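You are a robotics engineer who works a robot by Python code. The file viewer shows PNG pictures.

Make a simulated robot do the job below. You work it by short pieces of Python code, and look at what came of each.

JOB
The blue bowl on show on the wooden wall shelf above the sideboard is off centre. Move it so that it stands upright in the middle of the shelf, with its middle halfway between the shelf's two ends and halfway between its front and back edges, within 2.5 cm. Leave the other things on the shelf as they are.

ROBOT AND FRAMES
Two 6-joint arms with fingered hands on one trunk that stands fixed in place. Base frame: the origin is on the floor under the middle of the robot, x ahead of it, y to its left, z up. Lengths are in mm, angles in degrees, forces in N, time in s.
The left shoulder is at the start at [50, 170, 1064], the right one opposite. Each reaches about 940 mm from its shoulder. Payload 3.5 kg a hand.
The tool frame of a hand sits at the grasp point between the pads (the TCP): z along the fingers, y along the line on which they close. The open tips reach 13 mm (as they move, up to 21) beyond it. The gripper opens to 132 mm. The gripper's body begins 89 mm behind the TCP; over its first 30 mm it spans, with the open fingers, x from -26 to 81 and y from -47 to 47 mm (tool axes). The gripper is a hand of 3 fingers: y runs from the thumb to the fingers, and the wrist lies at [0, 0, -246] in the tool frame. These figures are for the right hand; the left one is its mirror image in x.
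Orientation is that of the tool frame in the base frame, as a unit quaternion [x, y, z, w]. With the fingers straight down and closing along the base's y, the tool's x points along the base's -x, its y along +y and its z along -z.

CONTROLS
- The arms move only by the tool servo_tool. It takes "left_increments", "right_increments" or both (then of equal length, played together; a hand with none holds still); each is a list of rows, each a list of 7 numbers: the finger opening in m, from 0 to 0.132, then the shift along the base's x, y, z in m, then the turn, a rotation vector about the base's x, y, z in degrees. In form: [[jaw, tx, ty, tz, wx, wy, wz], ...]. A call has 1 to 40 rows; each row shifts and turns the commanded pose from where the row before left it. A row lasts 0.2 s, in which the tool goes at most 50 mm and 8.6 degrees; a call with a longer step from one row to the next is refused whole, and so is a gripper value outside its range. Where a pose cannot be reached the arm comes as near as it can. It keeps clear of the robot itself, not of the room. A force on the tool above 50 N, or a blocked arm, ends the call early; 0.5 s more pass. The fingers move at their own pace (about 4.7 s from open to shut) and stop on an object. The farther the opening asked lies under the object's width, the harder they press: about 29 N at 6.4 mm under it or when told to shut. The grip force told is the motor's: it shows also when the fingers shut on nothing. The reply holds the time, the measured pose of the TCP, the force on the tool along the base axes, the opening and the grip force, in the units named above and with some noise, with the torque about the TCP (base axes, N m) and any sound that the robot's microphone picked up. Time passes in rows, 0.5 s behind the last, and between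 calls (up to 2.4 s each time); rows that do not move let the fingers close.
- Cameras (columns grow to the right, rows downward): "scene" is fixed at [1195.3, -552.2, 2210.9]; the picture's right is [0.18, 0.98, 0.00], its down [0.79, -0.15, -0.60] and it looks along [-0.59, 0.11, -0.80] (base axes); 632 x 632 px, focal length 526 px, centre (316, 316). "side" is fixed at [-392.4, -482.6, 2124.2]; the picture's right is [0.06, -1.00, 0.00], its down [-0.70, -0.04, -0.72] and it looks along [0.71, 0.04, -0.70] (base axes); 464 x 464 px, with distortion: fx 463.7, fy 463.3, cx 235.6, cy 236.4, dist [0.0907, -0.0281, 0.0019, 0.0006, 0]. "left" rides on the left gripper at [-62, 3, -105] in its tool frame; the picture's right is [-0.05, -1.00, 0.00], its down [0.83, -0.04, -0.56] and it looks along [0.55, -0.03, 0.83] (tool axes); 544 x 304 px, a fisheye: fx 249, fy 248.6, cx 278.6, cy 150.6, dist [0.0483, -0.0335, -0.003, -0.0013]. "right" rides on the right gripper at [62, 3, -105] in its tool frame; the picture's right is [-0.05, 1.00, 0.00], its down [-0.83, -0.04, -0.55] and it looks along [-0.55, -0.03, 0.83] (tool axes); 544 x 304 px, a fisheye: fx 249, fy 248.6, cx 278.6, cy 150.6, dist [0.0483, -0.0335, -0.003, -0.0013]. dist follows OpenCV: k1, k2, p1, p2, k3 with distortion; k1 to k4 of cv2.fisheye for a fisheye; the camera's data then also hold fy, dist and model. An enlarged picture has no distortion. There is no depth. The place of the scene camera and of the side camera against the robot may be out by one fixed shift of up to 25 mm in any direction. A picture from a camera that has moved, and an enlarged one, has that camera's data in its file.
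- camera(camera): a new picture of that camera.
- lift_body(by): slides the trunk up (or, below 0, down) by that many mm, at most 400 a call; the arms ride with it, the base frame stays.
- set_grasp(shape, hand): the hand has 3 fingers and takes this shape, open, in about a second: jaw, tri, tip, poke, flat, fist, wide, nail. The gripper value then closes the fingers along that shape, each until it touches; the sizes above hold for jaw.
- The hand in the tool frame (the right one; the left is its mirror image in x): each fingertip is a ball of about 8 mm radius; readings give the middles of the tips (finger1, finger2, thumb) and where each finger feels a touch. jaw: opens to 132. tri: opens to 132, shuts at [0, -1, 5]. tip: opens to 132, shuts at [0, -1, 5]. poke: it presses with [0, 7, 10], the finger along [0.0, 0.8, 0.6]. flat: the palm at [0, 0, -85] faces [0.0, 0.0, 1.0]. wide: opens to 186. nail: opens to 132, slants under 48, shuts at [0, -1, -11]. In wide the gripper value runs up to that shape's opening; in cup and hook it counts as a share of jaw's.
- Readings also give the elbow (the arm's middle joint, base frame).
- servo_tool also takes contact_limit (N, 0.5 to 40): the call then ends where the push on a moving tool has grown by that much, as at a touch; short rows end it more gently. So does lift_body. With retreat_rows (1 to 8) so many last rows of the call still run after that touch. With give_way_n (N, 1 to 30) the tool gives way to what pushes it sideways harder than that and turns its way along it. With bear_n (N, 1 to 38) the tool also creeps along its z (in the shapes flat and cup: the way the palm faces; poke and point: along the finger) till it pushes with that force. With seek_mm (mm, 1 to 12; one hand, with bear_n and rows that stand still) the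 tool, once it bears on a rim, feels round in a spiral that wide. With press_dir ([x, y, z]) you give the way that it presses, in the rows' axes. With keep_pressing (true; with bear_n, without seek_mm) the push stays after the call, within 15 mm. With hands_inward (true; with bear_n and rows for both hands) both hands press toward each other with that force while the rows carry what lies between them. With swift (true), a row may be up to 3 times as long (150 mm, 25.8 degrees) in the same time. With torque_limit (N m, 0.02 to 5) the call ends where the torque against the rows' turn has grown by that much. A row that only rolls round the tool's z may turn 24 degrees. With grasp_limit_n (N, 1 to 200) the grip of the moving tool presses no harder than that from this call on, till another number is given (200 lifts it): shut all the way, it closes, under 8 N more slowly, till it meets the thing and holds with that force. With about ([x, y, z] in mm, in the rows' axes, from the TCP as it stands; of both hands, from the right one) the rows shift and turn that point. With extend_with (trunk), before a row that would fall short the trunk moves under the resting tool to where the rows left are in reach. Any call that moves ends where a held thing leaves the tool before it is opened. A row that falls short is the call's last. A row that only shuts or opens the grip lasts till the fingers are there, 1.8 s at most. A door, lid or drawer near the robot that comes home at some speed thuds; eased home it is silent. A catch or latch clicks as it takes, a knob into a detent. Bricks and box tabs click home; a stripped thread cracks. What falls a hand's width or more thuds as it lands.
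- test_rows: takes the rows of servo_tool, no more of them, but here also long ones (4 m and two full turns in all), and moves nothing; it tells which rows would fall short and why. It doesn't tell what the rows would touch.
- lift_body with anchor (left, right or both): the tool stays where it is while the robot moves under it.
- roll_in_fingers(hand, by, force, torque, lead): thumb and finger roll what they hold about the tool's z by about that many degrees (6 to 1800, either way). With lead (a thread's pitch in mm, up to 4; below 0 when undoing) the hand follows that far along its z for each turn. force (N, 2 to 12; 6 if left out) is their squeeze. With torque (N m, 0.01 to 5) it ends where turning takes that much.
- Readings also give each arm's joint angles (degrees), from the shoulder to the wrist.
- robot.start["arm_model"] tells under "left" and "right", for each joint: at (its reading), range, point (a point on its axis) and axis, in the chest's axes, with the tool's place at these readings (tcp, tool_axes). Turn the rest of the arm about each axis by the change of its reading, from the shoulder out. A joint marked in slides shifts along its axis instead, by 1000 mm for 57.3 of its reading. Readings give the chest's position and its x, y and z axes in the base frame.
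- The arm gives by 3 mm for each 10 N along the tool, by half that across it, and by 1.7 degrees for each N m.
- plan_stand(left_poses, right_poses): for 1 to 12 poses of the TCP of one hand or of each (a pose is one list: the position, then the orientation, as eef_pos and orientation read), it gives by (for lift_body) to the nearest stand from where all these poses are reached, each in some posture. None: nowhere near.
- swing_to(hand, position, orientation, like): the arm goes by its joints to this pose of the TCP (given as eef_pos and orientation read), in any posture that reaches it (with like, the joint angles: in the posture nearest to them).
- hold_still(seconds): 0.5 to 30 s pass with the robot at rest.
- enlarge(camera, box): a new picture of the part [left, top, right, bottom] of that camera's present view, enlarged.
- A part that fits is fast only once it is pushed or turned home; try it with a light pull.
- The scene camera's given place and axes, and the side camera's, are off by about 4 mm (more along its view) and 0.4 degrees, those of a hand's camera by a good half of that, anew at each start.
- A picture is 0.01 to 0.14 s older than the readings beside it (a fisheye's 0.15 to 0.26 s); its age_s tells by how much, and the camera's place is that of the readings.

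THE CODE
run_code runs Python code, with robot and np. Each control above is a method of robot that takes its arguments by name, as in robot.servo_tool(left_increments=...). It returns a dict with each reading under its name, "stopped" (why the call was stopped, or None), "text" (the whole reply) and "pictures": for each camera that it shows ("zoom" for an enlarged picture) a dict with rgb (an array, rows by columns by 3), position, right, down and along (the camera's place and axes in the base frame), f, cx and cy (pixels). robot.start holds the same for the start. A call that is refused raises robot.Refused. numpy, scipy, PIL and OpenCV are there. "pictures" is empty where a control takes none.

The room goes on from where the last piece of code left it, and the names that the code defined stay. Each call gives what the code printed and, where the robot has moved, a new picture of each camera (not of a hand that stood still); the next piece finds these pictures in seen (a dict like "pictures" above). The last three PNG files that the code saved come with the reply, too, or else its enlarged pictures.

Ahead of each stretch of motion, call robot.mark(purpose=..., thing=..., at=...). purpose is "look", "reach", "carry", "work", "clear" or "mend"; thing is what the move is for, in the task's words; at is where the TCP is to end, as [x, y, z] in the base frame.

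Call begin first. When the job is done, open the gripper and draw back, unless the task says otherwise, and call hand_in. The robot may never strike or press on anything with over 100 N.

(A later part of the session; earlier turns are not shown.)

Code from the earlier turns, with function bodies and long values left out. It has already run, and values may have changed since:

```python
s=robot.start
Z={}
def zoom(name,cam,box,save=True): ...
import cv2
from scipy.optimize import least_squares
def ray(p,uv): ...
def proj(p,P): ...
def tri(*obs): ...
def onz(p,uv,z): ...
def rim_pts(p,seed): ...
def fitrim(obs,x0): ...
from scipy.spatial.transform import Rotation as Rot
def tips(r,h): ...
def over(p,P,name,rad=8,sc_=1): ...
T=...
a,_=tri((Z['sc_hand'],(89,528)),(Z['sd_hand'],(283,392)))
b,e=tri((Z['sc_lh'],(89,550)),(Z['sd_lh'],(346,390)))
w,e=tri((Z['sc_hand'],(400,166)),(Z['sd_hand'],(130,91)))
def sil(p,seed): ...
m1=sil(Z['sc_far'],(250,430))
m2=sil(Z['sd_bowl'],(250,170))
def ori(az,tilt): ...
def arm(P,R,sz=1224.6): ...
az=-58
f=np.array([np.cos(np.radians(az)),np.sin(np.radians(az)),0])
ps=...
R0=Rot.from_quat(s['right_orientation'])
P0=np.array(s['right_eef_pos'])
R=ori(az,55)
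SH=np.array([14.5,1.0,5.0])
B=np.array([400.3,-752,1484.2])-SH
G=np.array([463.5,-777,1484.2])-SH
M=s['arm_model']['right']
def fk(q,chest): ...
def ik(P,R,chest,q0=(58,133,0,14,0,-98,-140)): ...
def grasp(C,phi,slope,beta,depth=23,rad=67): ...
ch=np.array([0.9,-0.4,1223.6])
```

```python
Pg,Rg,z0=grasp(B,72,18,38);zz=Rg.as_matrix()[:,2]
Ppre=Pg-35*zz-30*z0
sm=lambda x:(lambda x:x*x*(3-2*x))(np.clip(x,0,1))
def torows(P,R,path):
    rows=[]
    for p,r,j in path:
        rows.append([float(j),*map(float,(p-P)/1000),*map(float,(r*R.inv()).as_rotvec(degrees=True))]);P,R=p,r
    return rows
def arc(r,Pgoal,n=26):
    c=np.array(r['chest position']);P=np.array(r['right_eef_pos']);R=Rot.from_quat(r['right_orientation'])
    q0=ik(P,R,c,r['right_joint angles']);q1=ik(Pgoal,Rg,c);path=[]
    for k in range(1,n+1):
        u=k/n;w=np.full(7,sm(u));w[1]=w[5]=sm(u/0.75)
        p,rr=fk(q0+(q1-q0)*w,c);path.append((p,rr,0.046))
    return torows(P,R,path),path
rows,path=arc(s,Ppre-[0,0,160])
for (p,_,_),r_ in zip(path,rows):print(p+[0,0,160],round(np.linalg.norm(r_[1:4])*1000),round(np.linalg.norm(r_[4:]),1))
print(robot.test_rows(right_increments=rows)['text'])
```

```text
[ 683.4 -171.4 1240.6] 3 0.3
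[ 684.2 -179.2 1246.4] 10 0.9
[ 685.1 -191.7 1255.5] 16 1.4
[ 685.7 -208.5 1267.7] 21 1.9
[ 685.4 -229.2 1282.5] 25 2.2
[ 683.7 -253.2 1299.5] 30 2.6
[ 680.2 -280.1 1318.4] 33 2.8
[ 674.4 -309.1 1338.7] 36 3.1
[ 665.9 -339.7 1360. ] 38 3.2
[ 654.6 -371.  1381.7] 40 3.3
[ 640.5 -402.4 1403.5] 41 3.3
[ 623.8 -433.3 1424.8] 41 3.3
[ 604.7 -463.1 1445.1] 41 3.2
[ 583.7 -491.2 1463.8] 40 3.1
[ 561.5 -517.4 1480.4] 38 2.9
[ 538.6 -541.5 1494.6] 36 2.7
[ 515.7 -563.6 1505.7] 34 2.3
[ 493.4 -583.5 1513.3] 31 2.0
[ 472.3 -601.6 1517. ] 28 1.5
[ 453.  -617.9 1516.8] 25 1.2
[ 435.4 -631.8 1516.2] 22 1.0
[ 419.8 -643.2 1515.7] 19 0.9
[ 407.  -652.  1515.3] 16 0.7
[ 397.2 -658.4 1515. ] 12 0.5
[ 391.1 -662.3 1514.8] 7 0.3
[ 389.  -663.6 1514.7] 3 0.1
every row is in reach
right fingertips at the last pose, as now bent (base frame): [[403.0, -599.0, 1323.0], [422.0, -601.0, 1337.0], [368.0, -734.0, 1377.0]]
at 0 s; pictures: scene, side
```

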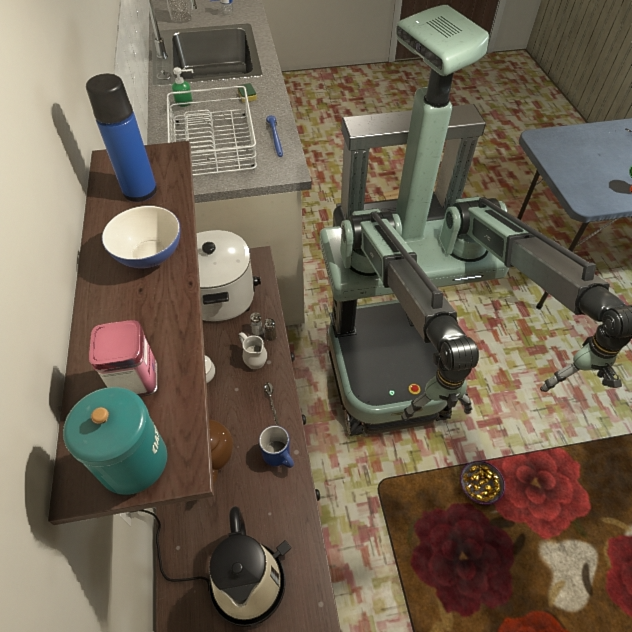

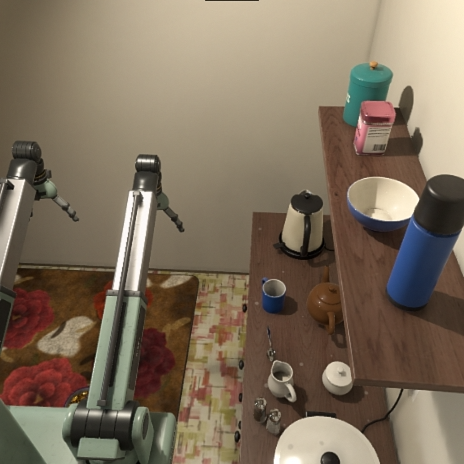

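```python
robot.mark(purpose='reach',thing='blue bowl',at=Ppre.tolist())
r=robot.lift_body(by=160)
print(r['stopped'],r['chest position'],r['right_eef_pos'],r['trunk travel left (down, up)'])
rows,path=arc(r,Ppre)
t=robot.test_rows(right_increments=rows)['text'];print(t)
if r['stopped'] is None and 'every row is in reach' in t:
    r=robot.servo_tool(right_increments=rows);print(r['text'])
```

```text
None [0.6, -1.1, 1222.0] [681.9, -169.8, 1238.9] [-709.0, 1.0]
every row is in reach
right fingertips at the last pose, as now bent (base frame): [[404.0, -599.0, 1482.0], [423.0, -600.0, 1496.0], [369.0, -734.0, 1536.0]]
clock: 8.9
left_eef_pos: [682.2, 169.0, 1267.0]
left_orientation: [0.0, 1.0, 0.0, 0.0]
left_ft_force: [0.5, 0.6, 0.1]
left_ft_torque: [-0.01, -0.02, 0.01]
left_finger_gap: 131.9
left_grip_force: 0.1
left_shape: jaw
left_fingertips: [[-12.0, 74.5, 5.0], [11.4, 73.3, 5.4], [-0.1, -74.8, 4.2]]
left_joint angles: [0.0, 114.6, 0.0, 15.8, 0.0, -114.6, 90.0]
left_elbow: [588.9, 169.2, 1472.9]
right_eef_pos: [389.5, -664.3, 1515.2]
right_orientation: [0.096, 0.931, -0.194, 0.296]
right_ft_force: [-0.4, 0.5, 0.6]
right_ft_torque: [0.01, 0.02, 0.02]
right_finger_gap: 46.3
right_grip_force: 0.1
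right_shape: jaw
right_fingertips: [[12.2, 29.9, 4.9], [-12.5, 30.9, 5.0], [-0.1, -31.8, 3.2]]
right_joint angles: [61.3, 137.0, 0.0, 13.4, 14.6, -97.6, -132.5]
right_elbow: [228.2, -501.7, 1628.9]
right joints allow a turn about the tool's z of: [300.0, -40.0]
trunk travel left (down, up): [-709.0, 1.0]
chest position: [-0.6, -0.7, 1222.7]
chest axes: [[1.0, 0.0, 0.0], [0.0, 1.0, 0.0005], [0.0, -0.0005, 1.0]]
at 9 s; pictures: scene, right, left, side
```

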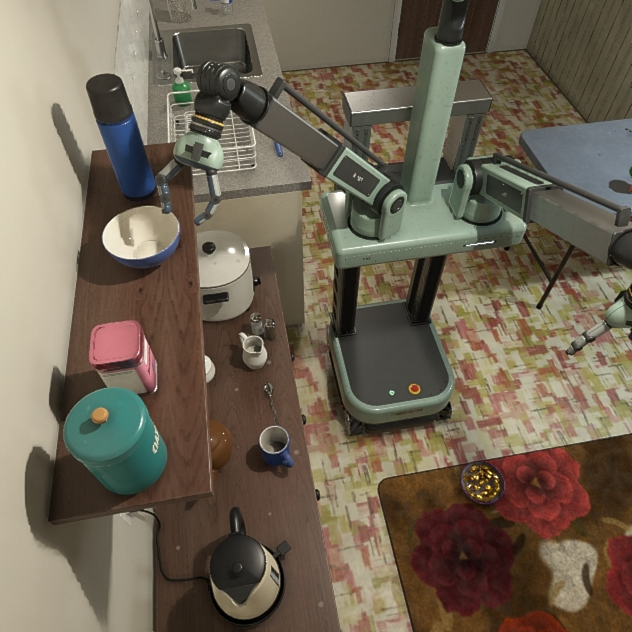

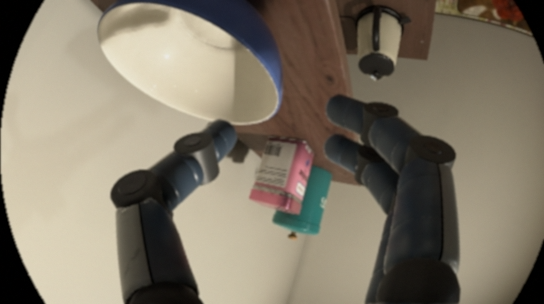

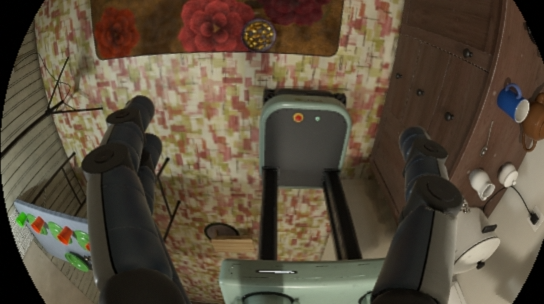

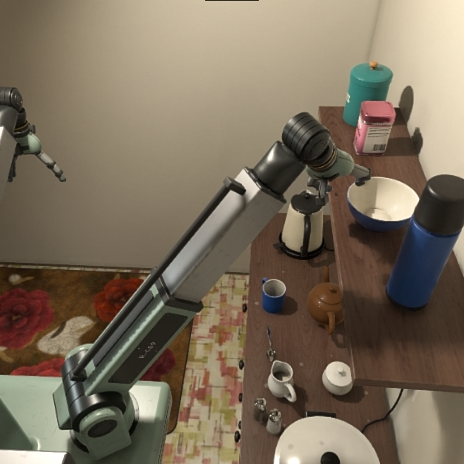

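```python
h=seen['right']
th=np.linspace(0,2*np.pi,40,endpoint=False)
circ=lambda C,rr=73.2:C+np.c_[rr*np.cos(th),rr*np.sin(th),0*th]
over(h,np.vstack([circ(B),tips(r,'right')]),'o1',rad=0.6,sc_=2)
p=zoom('sc2','scene',[95,135,235,275],save=False);over(p,tips(r,'right')+SH,'o2')
p=zoom('sd2','side',[295,125,425,255],save=False);over(p,tips(r,'right')+SH,'o3')
```

```text
sc2 {'position': array([1195.3, -552.2, 2210.9]), 'right': array([0.2, 1. , 0. ]), 'down': array([ 0.8, -0.1, -0.6]), 'along': array([-0.6,  0.1, -0.8]), 'f': 2373.0, 'cx': 997.7, 'cy': 817.1, 'age_s': 0.12, 'rgb': (632, 632, 3)}
sd2 {'position': array([-392.4, -482.6, 2124.2]), 'right': array([ 0.1, -1. ,  0. ]), 'down': array([-0.7, -0. , -0.7]), 'along': array([ 0.7,  0. , -0.7]), 'f': 1661.9, 'cx': -208.3, 'cy': 397.4, 'age_s': 0.119, 'rgb': (464, 464, 3)}
at 9 s; pictures: o1.png, o2.png, o3.png
```

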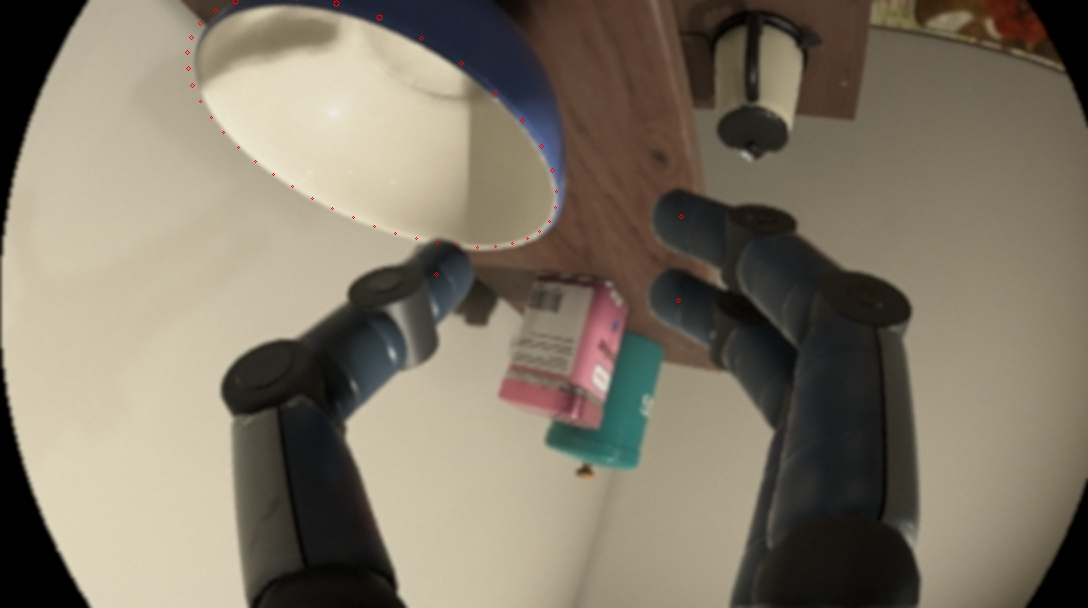

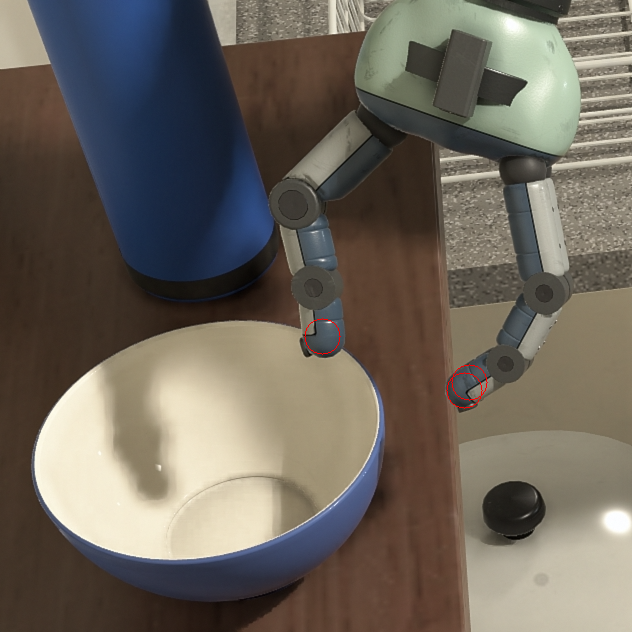

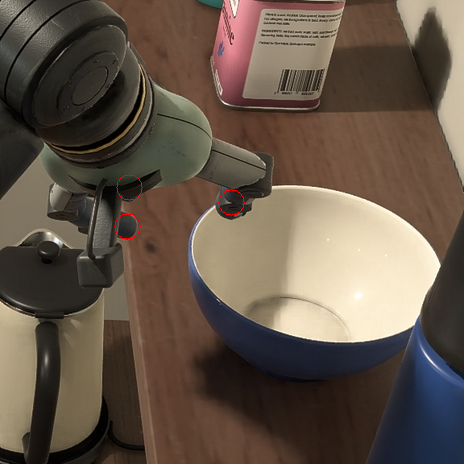

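```python
hp=np.array([(195,68),(207,33),(240,11),(290,4),(350,12),(400,29),(450,57),(500,98),(530,135),(553,175),(558,205),(547,234),(505,250),(400,237),(330,208),(270,168),(225,125)])/2
def res(x,rr=73.2): 
    C=x[:3];t=np.linspace(0,2*np.pi,3000);q=proj(h,C+np.c_[rr*np.cos(t),rr*np.sin(t),0*t])
    return [np.min(np.linalg.norm(q-p_,axis=1)) for p_ in hp]
o=least_squares(res,B,diff_step=1e-4);print(o.x,B,o.fun)
Bh=o.x
tp=tips(r,'right')
print(tri((Z['sc2'],(324,339)),(Z['sd2'],(229,205)))[0]-tp[2],tri((Z['sc2'],(467,385)),(Z['sd2'],(126,227)))[0]-tp[0])
for d,rad in ((9,73.5),(14,72.5),(19,70.8),(24,69),(29,66.5)):
    print(d,rad)
zs=np.array([4,9,14,19,24,29]);rs=np.array([74.5,73.5,72.5,70.75,69,66.5]);c=np.polyfit(zs,rs,2)
print([ (d,round(np.polyval(c,d),1),round(np.degrees(np.arctan(-np.polyval(np.polyder(c),d))),1)) for d in (18,20,22,24,26)])
```

```text
[ 389.7 -753.6 1478.2] [ 385.8 -753.  1479.2] [0.5 0.3 0.4 0.2 0.7 1.3 1.  0.  1.4 1.3 0.8 1.3 1.1 1.  0.5 1.  1.4]
[14.7  1.8  3.4] [15.3  0.8  4. ]
9 73.5
14 72.5
19 70.8
24 69
29 66.5
[(18, np.float64(71.2), np.float64(18.7)), (20, np.float64(70.5), np.float64(20.2)), (22, np.float64(69.7), np.float64(21.7)), (24, np.float64(68.9), np.float64(23.2)), (26, np.float64(68.0), np.float64(24.6))]
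at 9 s; pictures: none, as the robot has not moved
```

```python
B=np.array([387.5,-753.5,1479.]);D=np.array([63.2,-25,0])
Pg,Rg,z0=grasp(B,72,21,37,depth=22,rad=67.5);zz=Rg.as_matrix()[:,2]
print(Pg,ik(Pg+D+[0,0,20],Rg,np.array(r['chest position'])))
from scipy.spatial.transform import Slerp
def brief(r):
    print('\n'.join(l for l in r['text'].split('\n') if not l.startswith('left') and not l.startswith('chest axes')))
Pc,Rc=path[-1][0],path[-1][1]
sl=Slerp([0,1],Rot.concatenate([Rc,Rg]));n=8
path=[(Pc+(Pg-Pc)*sm(k/n),sl(sm(k/n)),0.046 if k<5 else 0.026) for k in range(1,n+1)]
robot.mark(purpose='reach',thing='blue bowl',at=Pg.tolist())
r=robot.servo_tool(right_increments=torows(Pc,Rc,path)+[[0,0,0,0,0,0,0]]*3);brief(r)
Pc,Rc=Pg,Rg
p=zoom('sc3','scene',[95,165,235,305]);p=zoom('sd3','side',[305,125,435,255])
```

```text
[ 405.9 -687.  1460.7] [  54.9  130.1    0.    15.2    7.6  -88.9 -131.3]
clock: 12.5
right_eef_pos: [407.6, -687.5, 1461.4]
right_orientation: [0.089, 0.929, -0.217, 0.285]
right_ft_force: [0.6, -0.6, 0.1]
right_mean force: [1.09, -0.08, 0.1]
right_ft_torque: [0.01, -0.15, 0.06]
right_finger_gap: 2.5
right_grip_force: 28.9
right_shape: jaw
right_fingertips: [[11.4, 7.7, 5.2], [-12.6, 8.1, 4.5], [0.5, -7.9, 3.7]]
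right_touch: [[9.4, 7.6, -1.5], [-8.5, 6.9, 9.7], [-0.7, -1.4, 3.1]]
right_joint angles: [59.8, 132.0, 0.0, 12.1, 11.3, -91.2, -134.4]
right_elbow: [246.7, -512.0, 1578.3]
right joints allow a turn about the tool's z of: [300.0, -30.0]
trunk travel left (down, up): [-709.0, 1.0]
chest position: [-0.4, -0.8, 1222.7]
sc3 {'position': array([1195.3, -552.2, 2210.9]), 'right': array([0.2, 1. , 0. ]), 'down': array([ 0.8, -0.1, -0.6]), 'along': array([-0.6,  0.1, -0.8]), 'f': 2373.0, 'cx': 997.7, 'cy': 681.7, 'age_s': 0.088, 'rgb': (632, 632, 3)}
sd3 {'position': array([-392.4, -482.6, 2124.2]), 'right': array([ 0.1, -1. ,  0. ]), 'down': array([-0.7, -0. , -0.7]), 'along': array([ 0.7,  0. , -0.7]), 'f': 1662.8, 'cx': -243.5, 'cy': 397.4, 'age_s': 0.088, 'rgb': (464, 464, 3)}
at 13 s; pictures: scene, right, side, sc3.png, sd3.png
```

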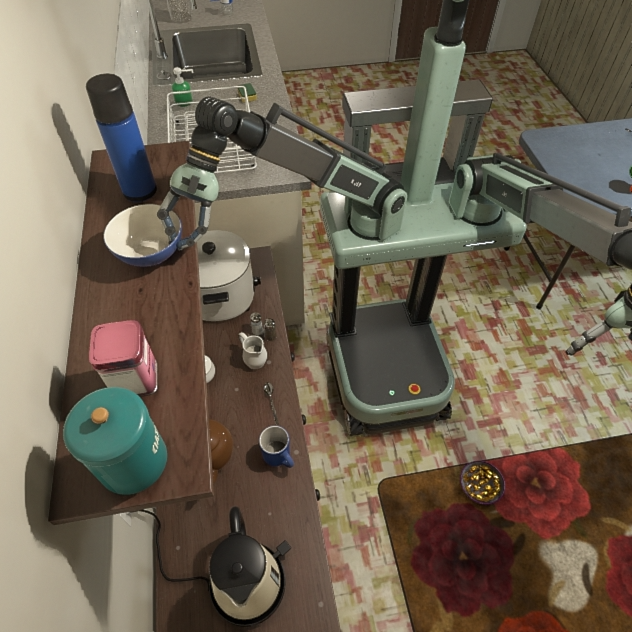

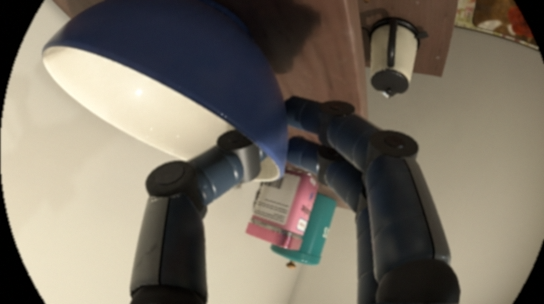

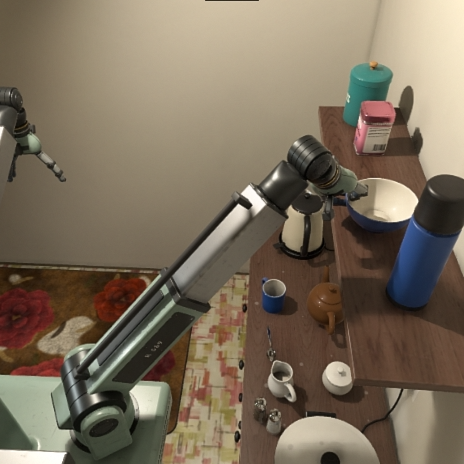

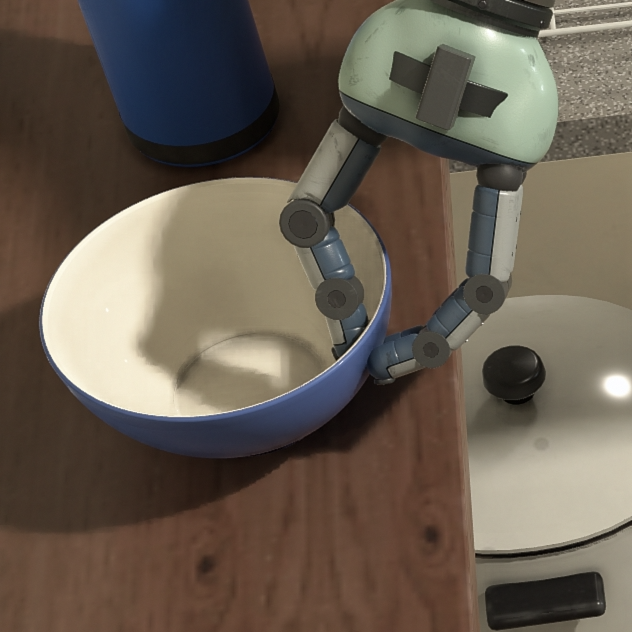

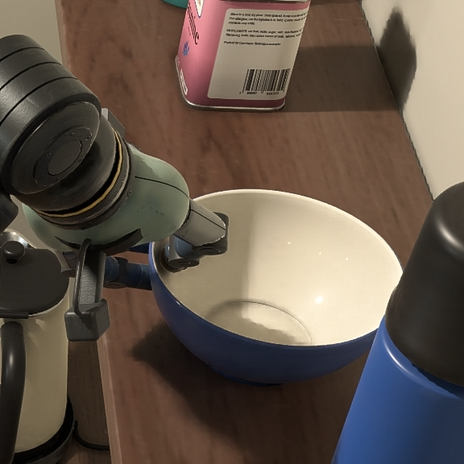

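```python
def fit3(obs,x0,rr=73.2):
    def res(x):
        n=np.array([x[3],x[4],1]);n=n/np.linalg.norm(n);out=[]
        for p,c in obs:
            for q in c:
                o,d=ray(p,q);X=o+d*((x[:3]-o)@n)/(d@n);out.append(np.linalg.norm(X-x[:3])-rr)
        return out
    o=least_squares(res,np.r_[x0,0,0],loss='soft_l1');return o.x[:3],np.degrees(np.arctan(o.x[3:])),np.std(o.fun)
a=[(43,322),(60,267),(110,217),(180,186),(250,179),(386,262),(378,320),(300,389),(240,412),(180,418),(110,406),(60,370)]
b=[(250,190),(300,197),(350,217),(390,250),(370,333),(320,346),(260,340),(210,322),(170,291),(154,255)]
print(fit3([(Z['sc3'],a),(Z['sd3'],b)],B+SH))
```

```text
(array([ 396.3, -749. , 1483.8]), array([ 0.5, -0. ]), np.float64(0.49133333226067677))
at 13 s; pictures: none, as the robot has not moved
```

```python
D=np.array([463-396.3,-777+749,0]);n=14;path=[]
for k in range(1,n+1):
    u=k/n
    path.append((Pg+D*sm((u-0.15)/0.85)+[0,0,22*sm(u/0.35)-8*sm((u-0.6)/0.4)],Rg,0))
rows=torows(Pc,Rc,path);t=robot.test_rows(right_increments=rows)['text'];print(t,ik(path[-1][0],Rg,np.array(r['chest position'])))
if 'every row is in reach' in t:
    robot.mark(purpose='carry',thing='blue bowl',at=(Pg+D).tolist())
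    r=robot.servo_tool(right_increments=rows);brief(r);Pc=path[-1][0]
    p=zoom('sc4','scene',[75,185,215,325]);p=zoom('sd4','side',[305,115,435,245])
```

```text
every row is in reach
right fingertips at the last pose, as now bent (base frame): [[468.0, -711.0, 1463.0], [487.0, -712.0, 1476.0], [472.0, -724.0, 1477.0]] [  54.8  129.5   -0.    15.1    7.5  -88.3 -131.3]
clock: 15.6
right_eef_pos: [474.1, -715.9, 1475.8]
right_orientation: [0.089, 0.929, -0.22, 0.283]
right_ft_force: [0.1, 0.4, -3.7]
right_ft_torque: [0.19, -0.12, 0.05]
right_finger_gap: 0.6
right_grip_force: 28.7
right_shape: jaw
right_fingertips: [[11.4, 7.7, 5.2], [-12.6, 8.1, 4.5], [-0.1, -7.4, 3.7]]
right_touch: [[10.9, 5.1, 4.2], [-6.6, 6.5, 11.2], [-0.6, -2.9, 3.0]]
right_joint angles: [55.0, 129.6, 0.0, 15.2, 7.8, -88.2, -131.4]
right_elbow: [308.4, -538.2, 1598.8]
right joints allow a turn about the tool's z of: [300.0, -40.0]
trunk travel left (down, up): [-709.0, 1.0]
chest position: [-0.3, -1.1, 1222.7]
sc4 {'position': array([1195.3, -552.2, 2210.9]), 'right': array([0.2, 1. , 0. ]), 'down': array([ 0.8, -0.1, -0.6]), 'along': array([-0.6,  0.1, -0.8]), 'f': 2373.0, 'cx': 1087.9, 'cy': 591.4, 'age_s': 0.12, 'rgb': (632, 632, 3)}
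sd4 {'position': array([-392.4, -482.6, 2124.2]), 'right': array([ 0.1, -1. ,  0. ]), 'down': array([-0.7, -0. , -0.7]), 'along': array([ 0.7,  0. , -0.7]), 'f': 1663.9, 'cx': -243.7, 'cy': 433.2, 'age_s': 0.119, 'rgb': (464, 464, 3)}
at 16 s; pictures: scene, right, side, sc4.png, sd4.png
```

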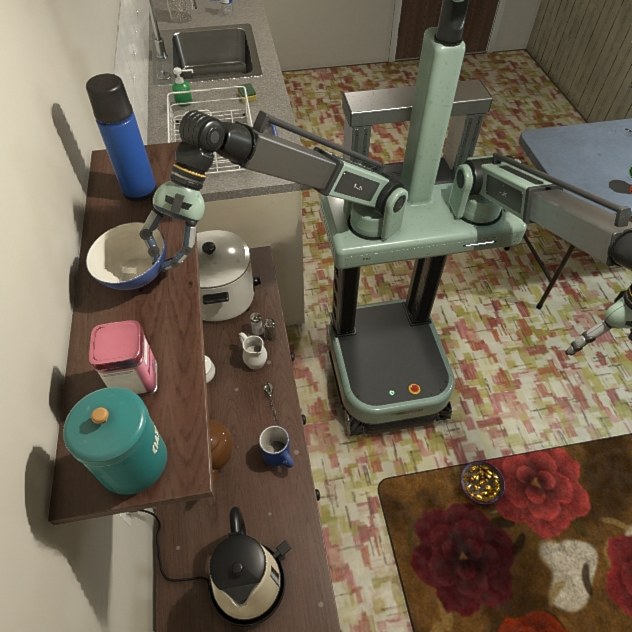

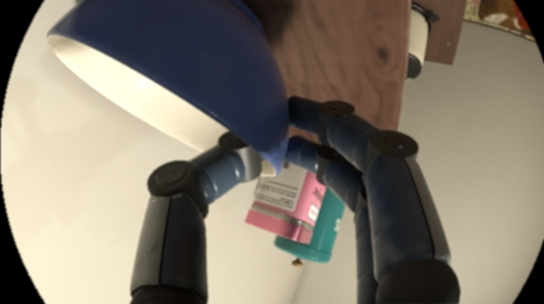

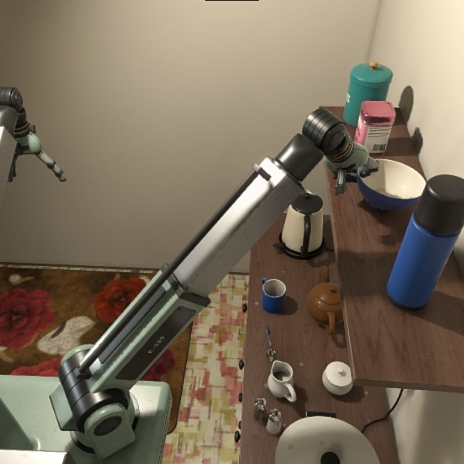

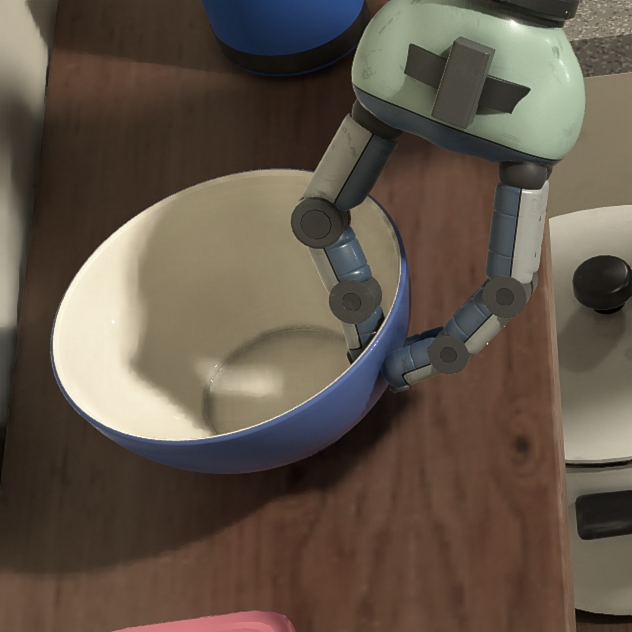

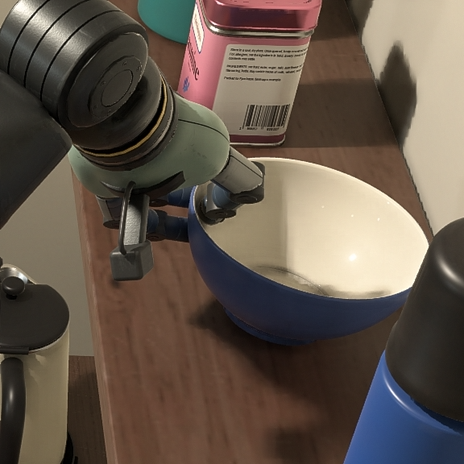

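```python
a=[(53,350),(67,292),(110,236),(170,195),(230,175),(285,171),(401,255),(390,316),(320,391),(260,422),(180,440),(120,433),(72,401)]
b=[(275,158),(320,167),(370,187),(410,217),(400,292),(360,299),(310,293),(260,275),(220,248),(197,213)]
C,tl,e=fit3([(Z['sc4'],a),(Z['sd4'],b)],np.array([463,-777,1490.]));print(C,tl,e)
nn=np.r_[np.tan(np.radians(tl)),1];nn/=np.linalg.norm(nn);foot=C-69*nn;print('foot',foot,'low',foot[2]-35*np.hypot(*nn[:2]))
```

```text
[ 458.9 -777.9 1493.6] [ 1.6 -6.7] 0.573921151714203
foot [ 456.9 -769.9 1425.1] low 1420.8694663372717
at 16 s; pictures: none, as the robot has not moved
```

```python
rv=np.cross(nn,[0,0,1]);n=9;path=[]
for k in range(1,n+1):
    u=k/n;w=sm(u/0.7)
    path.append((Pc+np.array([4.5*w,-1.3*w,-18*u]),Rot.from_rotvec(rv*w)*Rc,0))
rows=torows(Pc,Rc,path);t=robot.test_rows(right_increments=rows)['text'];print(t)
if 'every row is in reach' in t:
    robot.mark(purpose='carry',thing='blue bowl',at=path[-1][0].tolist())
    r=robot.servo_tool(right_increments=rows,contact_limit=4);brief(r)
    p=zoom('sc5','scene',[75,185,215,325]);p=zoom('sd5','side',[305,115,435,245])
```

```text
every row is in reach
right fingertips at the last pose, as now bent (base frame): [[473.0, -713.0, 1444.0], [492.0, -713.0, 1458.0], [477.0, -726.0, 1459.0]]
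clock: 18.2
right_eef_pos: [477.9, -717.1, 1460.9]
right_orientation: [0.076, 0.912, -0.272, 0.299]
right_ft_force: [1.2, 0.9, -1.7]
right_ft_torque: [0.13, -0.09, -0.03]
right_finger_gap: 0.6
right_grip_force: 28.2
right_shape: jaw
right_fingertips: [[11.4, 7.7, 5.2], [-12.6, 8.1, 4.5], [0.4, -7.3, 3.2]]
right_touch: [[11.0, 6.1, 3.2], [-6.8, 7.4, 10.7], [-1.0, -1.8, 2.4]]
right_joint angles: [53.7, 128.3, 0.0, 13.3, 5.1, -80.9, -132.9]
right_elbow: [304.0, -520.8, 1565.4]
right joints allow a turn about the tool's z of: [300.0, -40.0]
trunk travel left (down, up): [-709.0, 1.0]
chest position: [-0.3, -0.7, 1222.7]
stopped in row 9 (right hand): the force on the tool changed by as much as was asked; the commanded pose now lies on the row's line, as far along as the tool got
sc5 {'position': array([1195.3, -552.2, 2210.9]), 'right': array([0.2, 1. , 0. ]), 'down': array([ 0.8, -0.1, -0.6]), 'along': array([-0.6,  0.1, -0.8]), 'f': 2373.0, 'cx': 1087.9, 'cy': 591.4, 'age_s': 0.117, 'rgb': (632, 632, 3)}
sd5 {'position': array([-392.4, -482.6, 2124.2]), 'right': array([ 0.1, -1. ,  0. ]), 'down': array([-0.7, -0. , -0.7]), 'along': array([ 0.7,  0. , -0.7]), 'f': 1663.9, 'cx': -243.7, 'cy': 433.2, 'age_s': 0.116, 'rgb': (464, 464, 3)}
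at 18 s; pictures: scene, right, side, sc5.png, sd5.png
```

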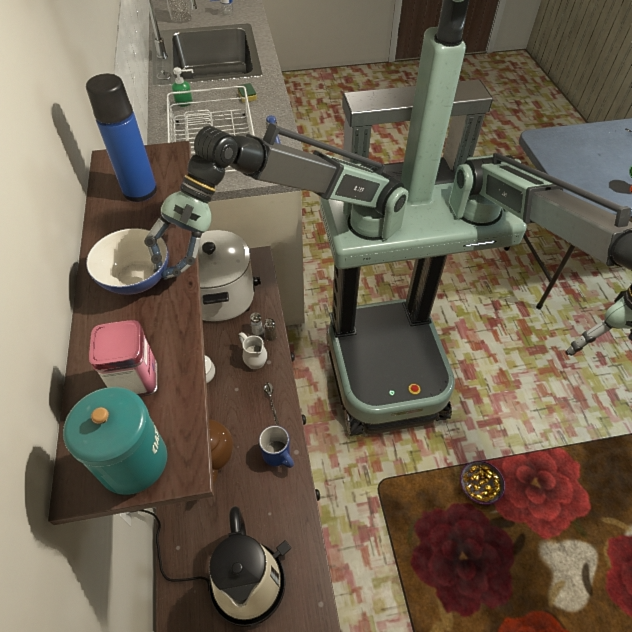

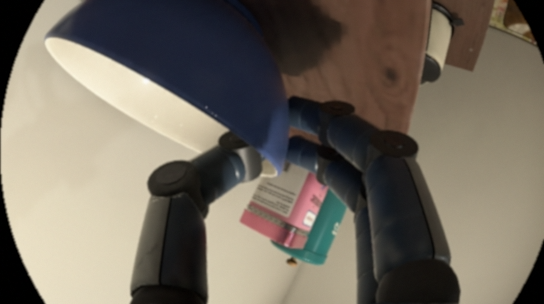

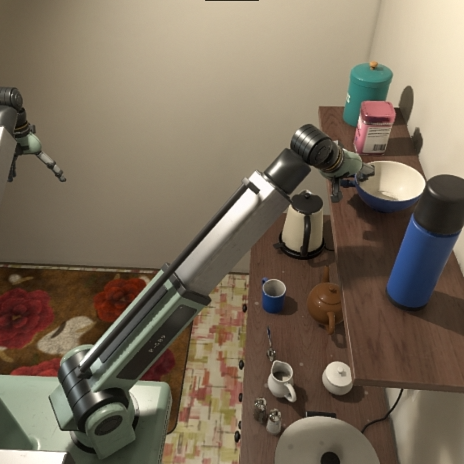

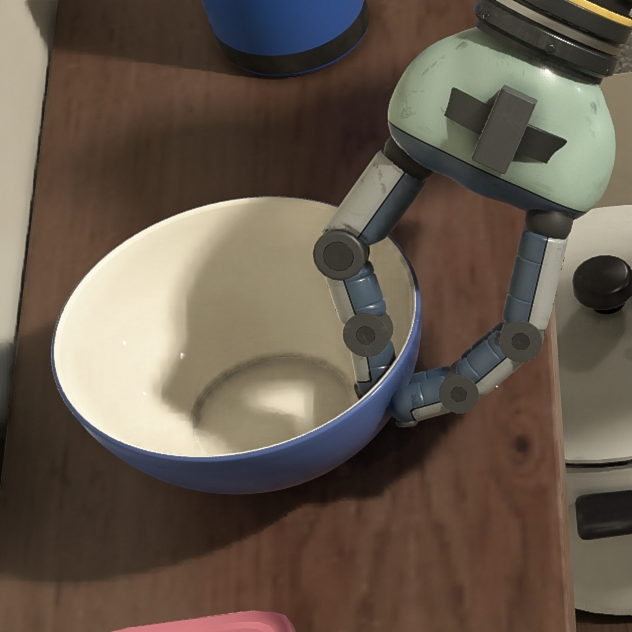

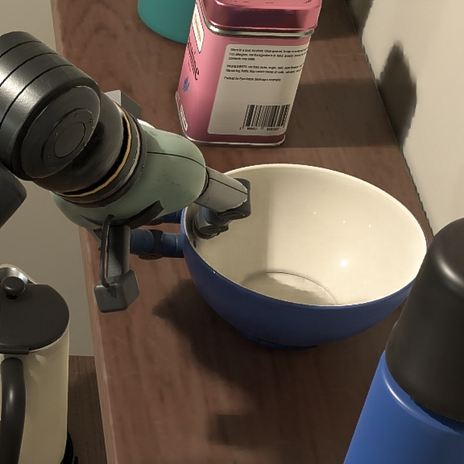

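```python
a=[(55,355),(70,301),(120,245),(190,210),(275,198),(415,296),(406,347),(340,413),(280,443),(200,458),(130,448),(75,412)]
b=[(285,164),(330,171),(380,191),(415,221),(400,290),(350,306),(300,304),(250,290),(210,266),(187,231)]
C,tl,e=fit3([(Z['sc5'],a),(Z['sd5'],b)],np.array([463,-777,1490.]));print(C,tl,e)
c=np.array(r['chest position']);Pc=np.array(r['right_eef_pos']);Rc=Rot.from_quat(r['right_orientation'])
q0=ik(Pc,Rc,c);q1=ik(Pc+[-8,18,58],Rc,c);n=16;path=[]
for k in range(1,n+1):
    u=k/n;q=q0+(q1-q0)*sm(u/0.55);q[0]-=17*sm((u-0.35)/0.65)
    p,rr=fk(q,c);path.append((p,rr,0.04));tb=p+rr.apply([0,-29,4]);fi=p+rr.apply([12,28,5])
    print(p,'thumb r,z',np.array([np.linalg.norm((tb+SH-C)[:2]),(tb+SH-C)[2]]),'finger',np.array([np.linalg.norm((fi+SH-C)[:2]),(fi+SH-C)[2]]))
rows=[[0.04,0,0,0,0,0,0]]+torows(Pc,Rc,path);t=robot.test_rows(right_increments=rows)['text'];print(t)
```

```text
[ 463.6 -776.5 1484.8] [0.1 0.5] 0.4843482101120407
[ 477.7 -716.5 1463. ] thumb r,z [40.8 -6.4] finger [ 86.8 -39.8]
[ 477.1 -715.  1468.5] thumb r,z [41.8 -0.9] finger [ 88.1 -34.3]
[ 476.1 -712.7 1476.5] thumb r,z [43.4  7.1] finger [ 89.9 -26.3]
[ 474.9 -709.9 1486. ] thumb r,z [45.3 16.5] finger [ 92.2 -16.8]
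[ 473.6 -706.8 1495.8] thumb r,z [47.6 26.4] finger [94.8 -7. ]
[ 472.9 -703.3 1505. ] thumb r,z [50.7 35.6] finger [98.   2.2]
[ 478.7 -695.  1512.6] thumb r,z [60.5 43.2] finger [107.5   9.8]
[ 491.  -682.3 1517.6] thumb r,z [77.5 48.1] finger [123.3  14.8]
[ 508.  -666.4 1518.9] thumb r,z [100.1  49.5] finger [144.2  16.1]
[ 527.5 -647.6 1518.9] thumb r,z [127.1  49.5] finger [169.1  16.1]
[ 547.3 -626.9 1518.9] thumb r,z [156.2  49.5] finger [196.3  16.1]
[ 566.  -605.6 1518.9] thumb r,z [185.1  49.5] finger [223.6  16.1]
[ 582.2 -585.6 1518.9] thumb r,z [211.4  49.5] finger [248.6  16.1]
[ 594.8 -568.8 1518.9] thumb r,z [233.   49.5] finger [269.   16.2]
[ 603.  -557.3 1519. ] thumb r,z [247.5  49.5] finger [282.9  16.2]
[ 606. -553. 1519.] thumb r,z [252.8  49.5] finger [288.   16.2]
every row is in reach
right fingertips at the last pose, as now bent (base frame): [[600.0, -551.0, 1504.0], [618.0, -545.0, 1518.0], [607.0, -560.0, 1519.0]]
at 18 s; pictures: scene, side
```

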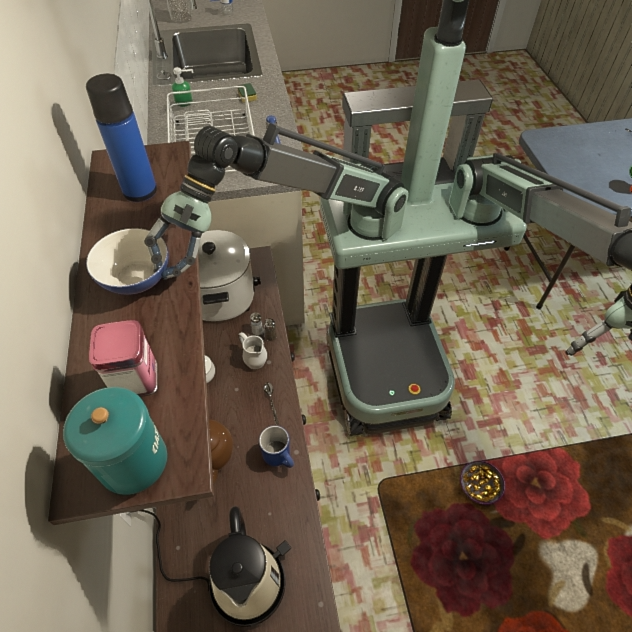

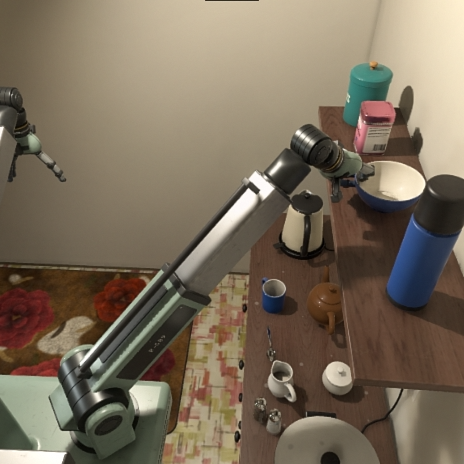

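```python
robot.mark(purpose='clear',thing='blue bowl',at=path[-1][0].tolist())
r=robot.servo_tool(right_increments=rows);brief(r)
p=zoom('sc6','scene',[75,185,215,325]);p=zoom('sd6','side',[305,115,435,245])
c1=rim_pts(Z['sc6'],(130,320));c2=rim_pts(Z['sd6'],(350,230));c2=c2[c2[:,0]<400]
print(fit3([(Z['sc6'],c1[::8]),(Z['sd6'],c2[::8])],np.array([463,-777,1485.])))
```

```text
clock: 22.9
right_eef_pos: [606.7, -552.1, 1519.3]
right_orientation: [-0.059, 0.913, -0.223, 0.336]
right_ft_force: [0.3, -0.1, 0.0]
right_ft_torque: [0.0, -0.01, -0.01]
right_finger_gap: 42.2
right_grip_force: 0.1
right_shape: jaw
right_fingertips: [[12.6, 28.7, 4.8], [-12.1, 28.1, 5.2], [0.7, -28.8, 3.7]]
right_joint angles: [36.2, 133.1, 0.0, 14.7, 4.7, -85.7, -131.9]
right_elbow: [390.0, -417.1, 1617.8]
right joints allow a turn about the tool's z of: [300.0, -40.0]
trunk travel left (down, up): [-709.0, 1.0]
chest position: [-0.4, -0.6, 1222.7]
sc6 {'position': array([1195.3, -552.2, 2210.9]), 'right': array([0.2, 1. , 0. ]), 'down': array([ 0.8, -0.1, -0.6]), 'along': array([-0.6,  0.1, -0.8]), 'f': 2373.0, 'cx': 1087.9, 'cy': 591.4, 'age_s': 0.09, 'rgb': (632, 632, 3)}
sd6 {'position': array([-392.4, -482.6, 2124.2]), 'right': array([ 0.1, -1. ,  0. ]), 'down': array([-0.7, -0. , -0.7]), 'along': array([ 0.7,  0. , -0.7]), 'f': 1663.9, 'cx': -243.7, 'cy': 433.2, 'age_s': 0.089, 'rgb': (464, 464, 3)}
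(array([ 463.1, -777.4, 1484.6]), array([-0.5, -0.1]), np.float64(0.24648716249278982))
at 23 s; pictures: scene, right, side, sc6.png, sd6.png
```

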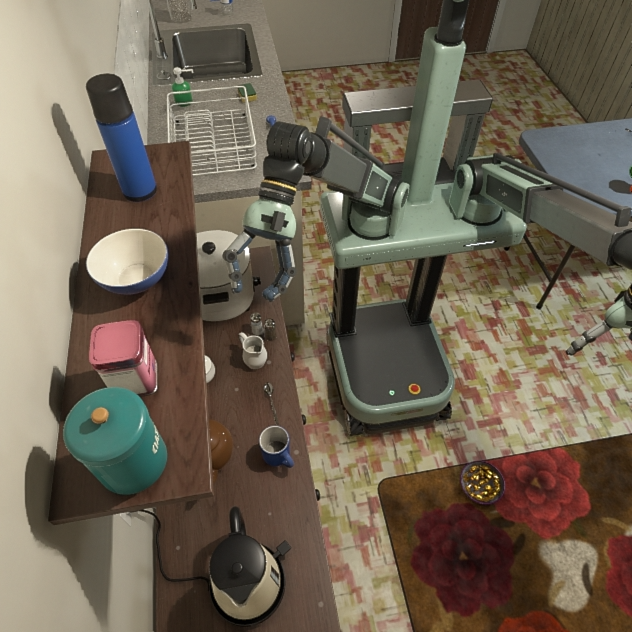

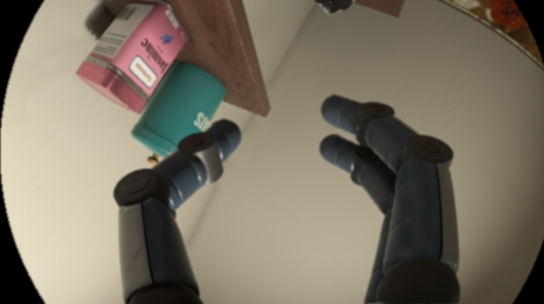

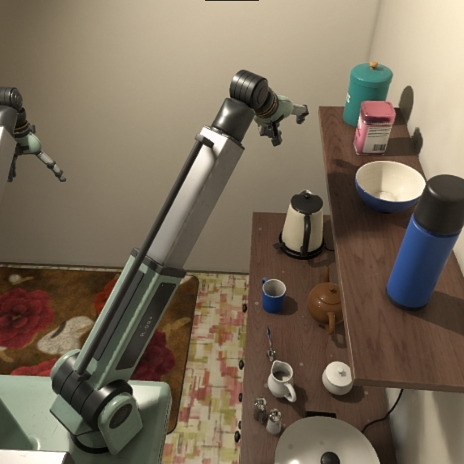

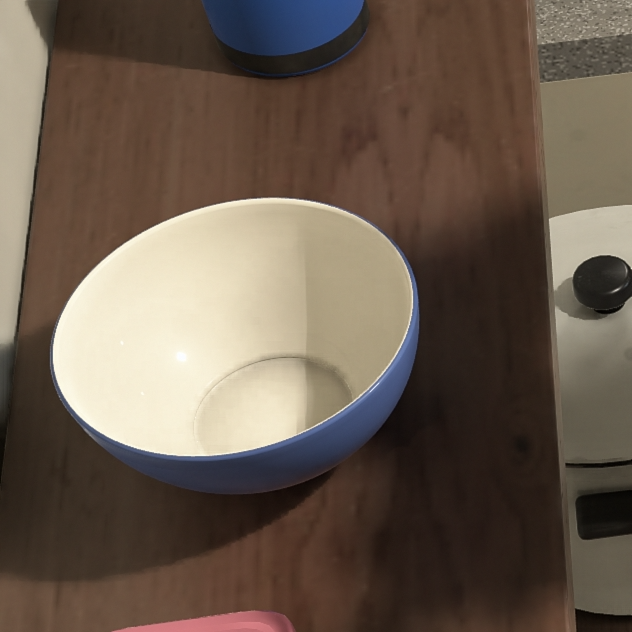

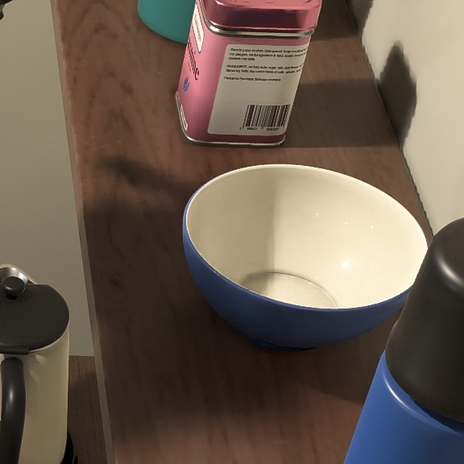

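Request:
hand_in()

```text
Handed in.
```

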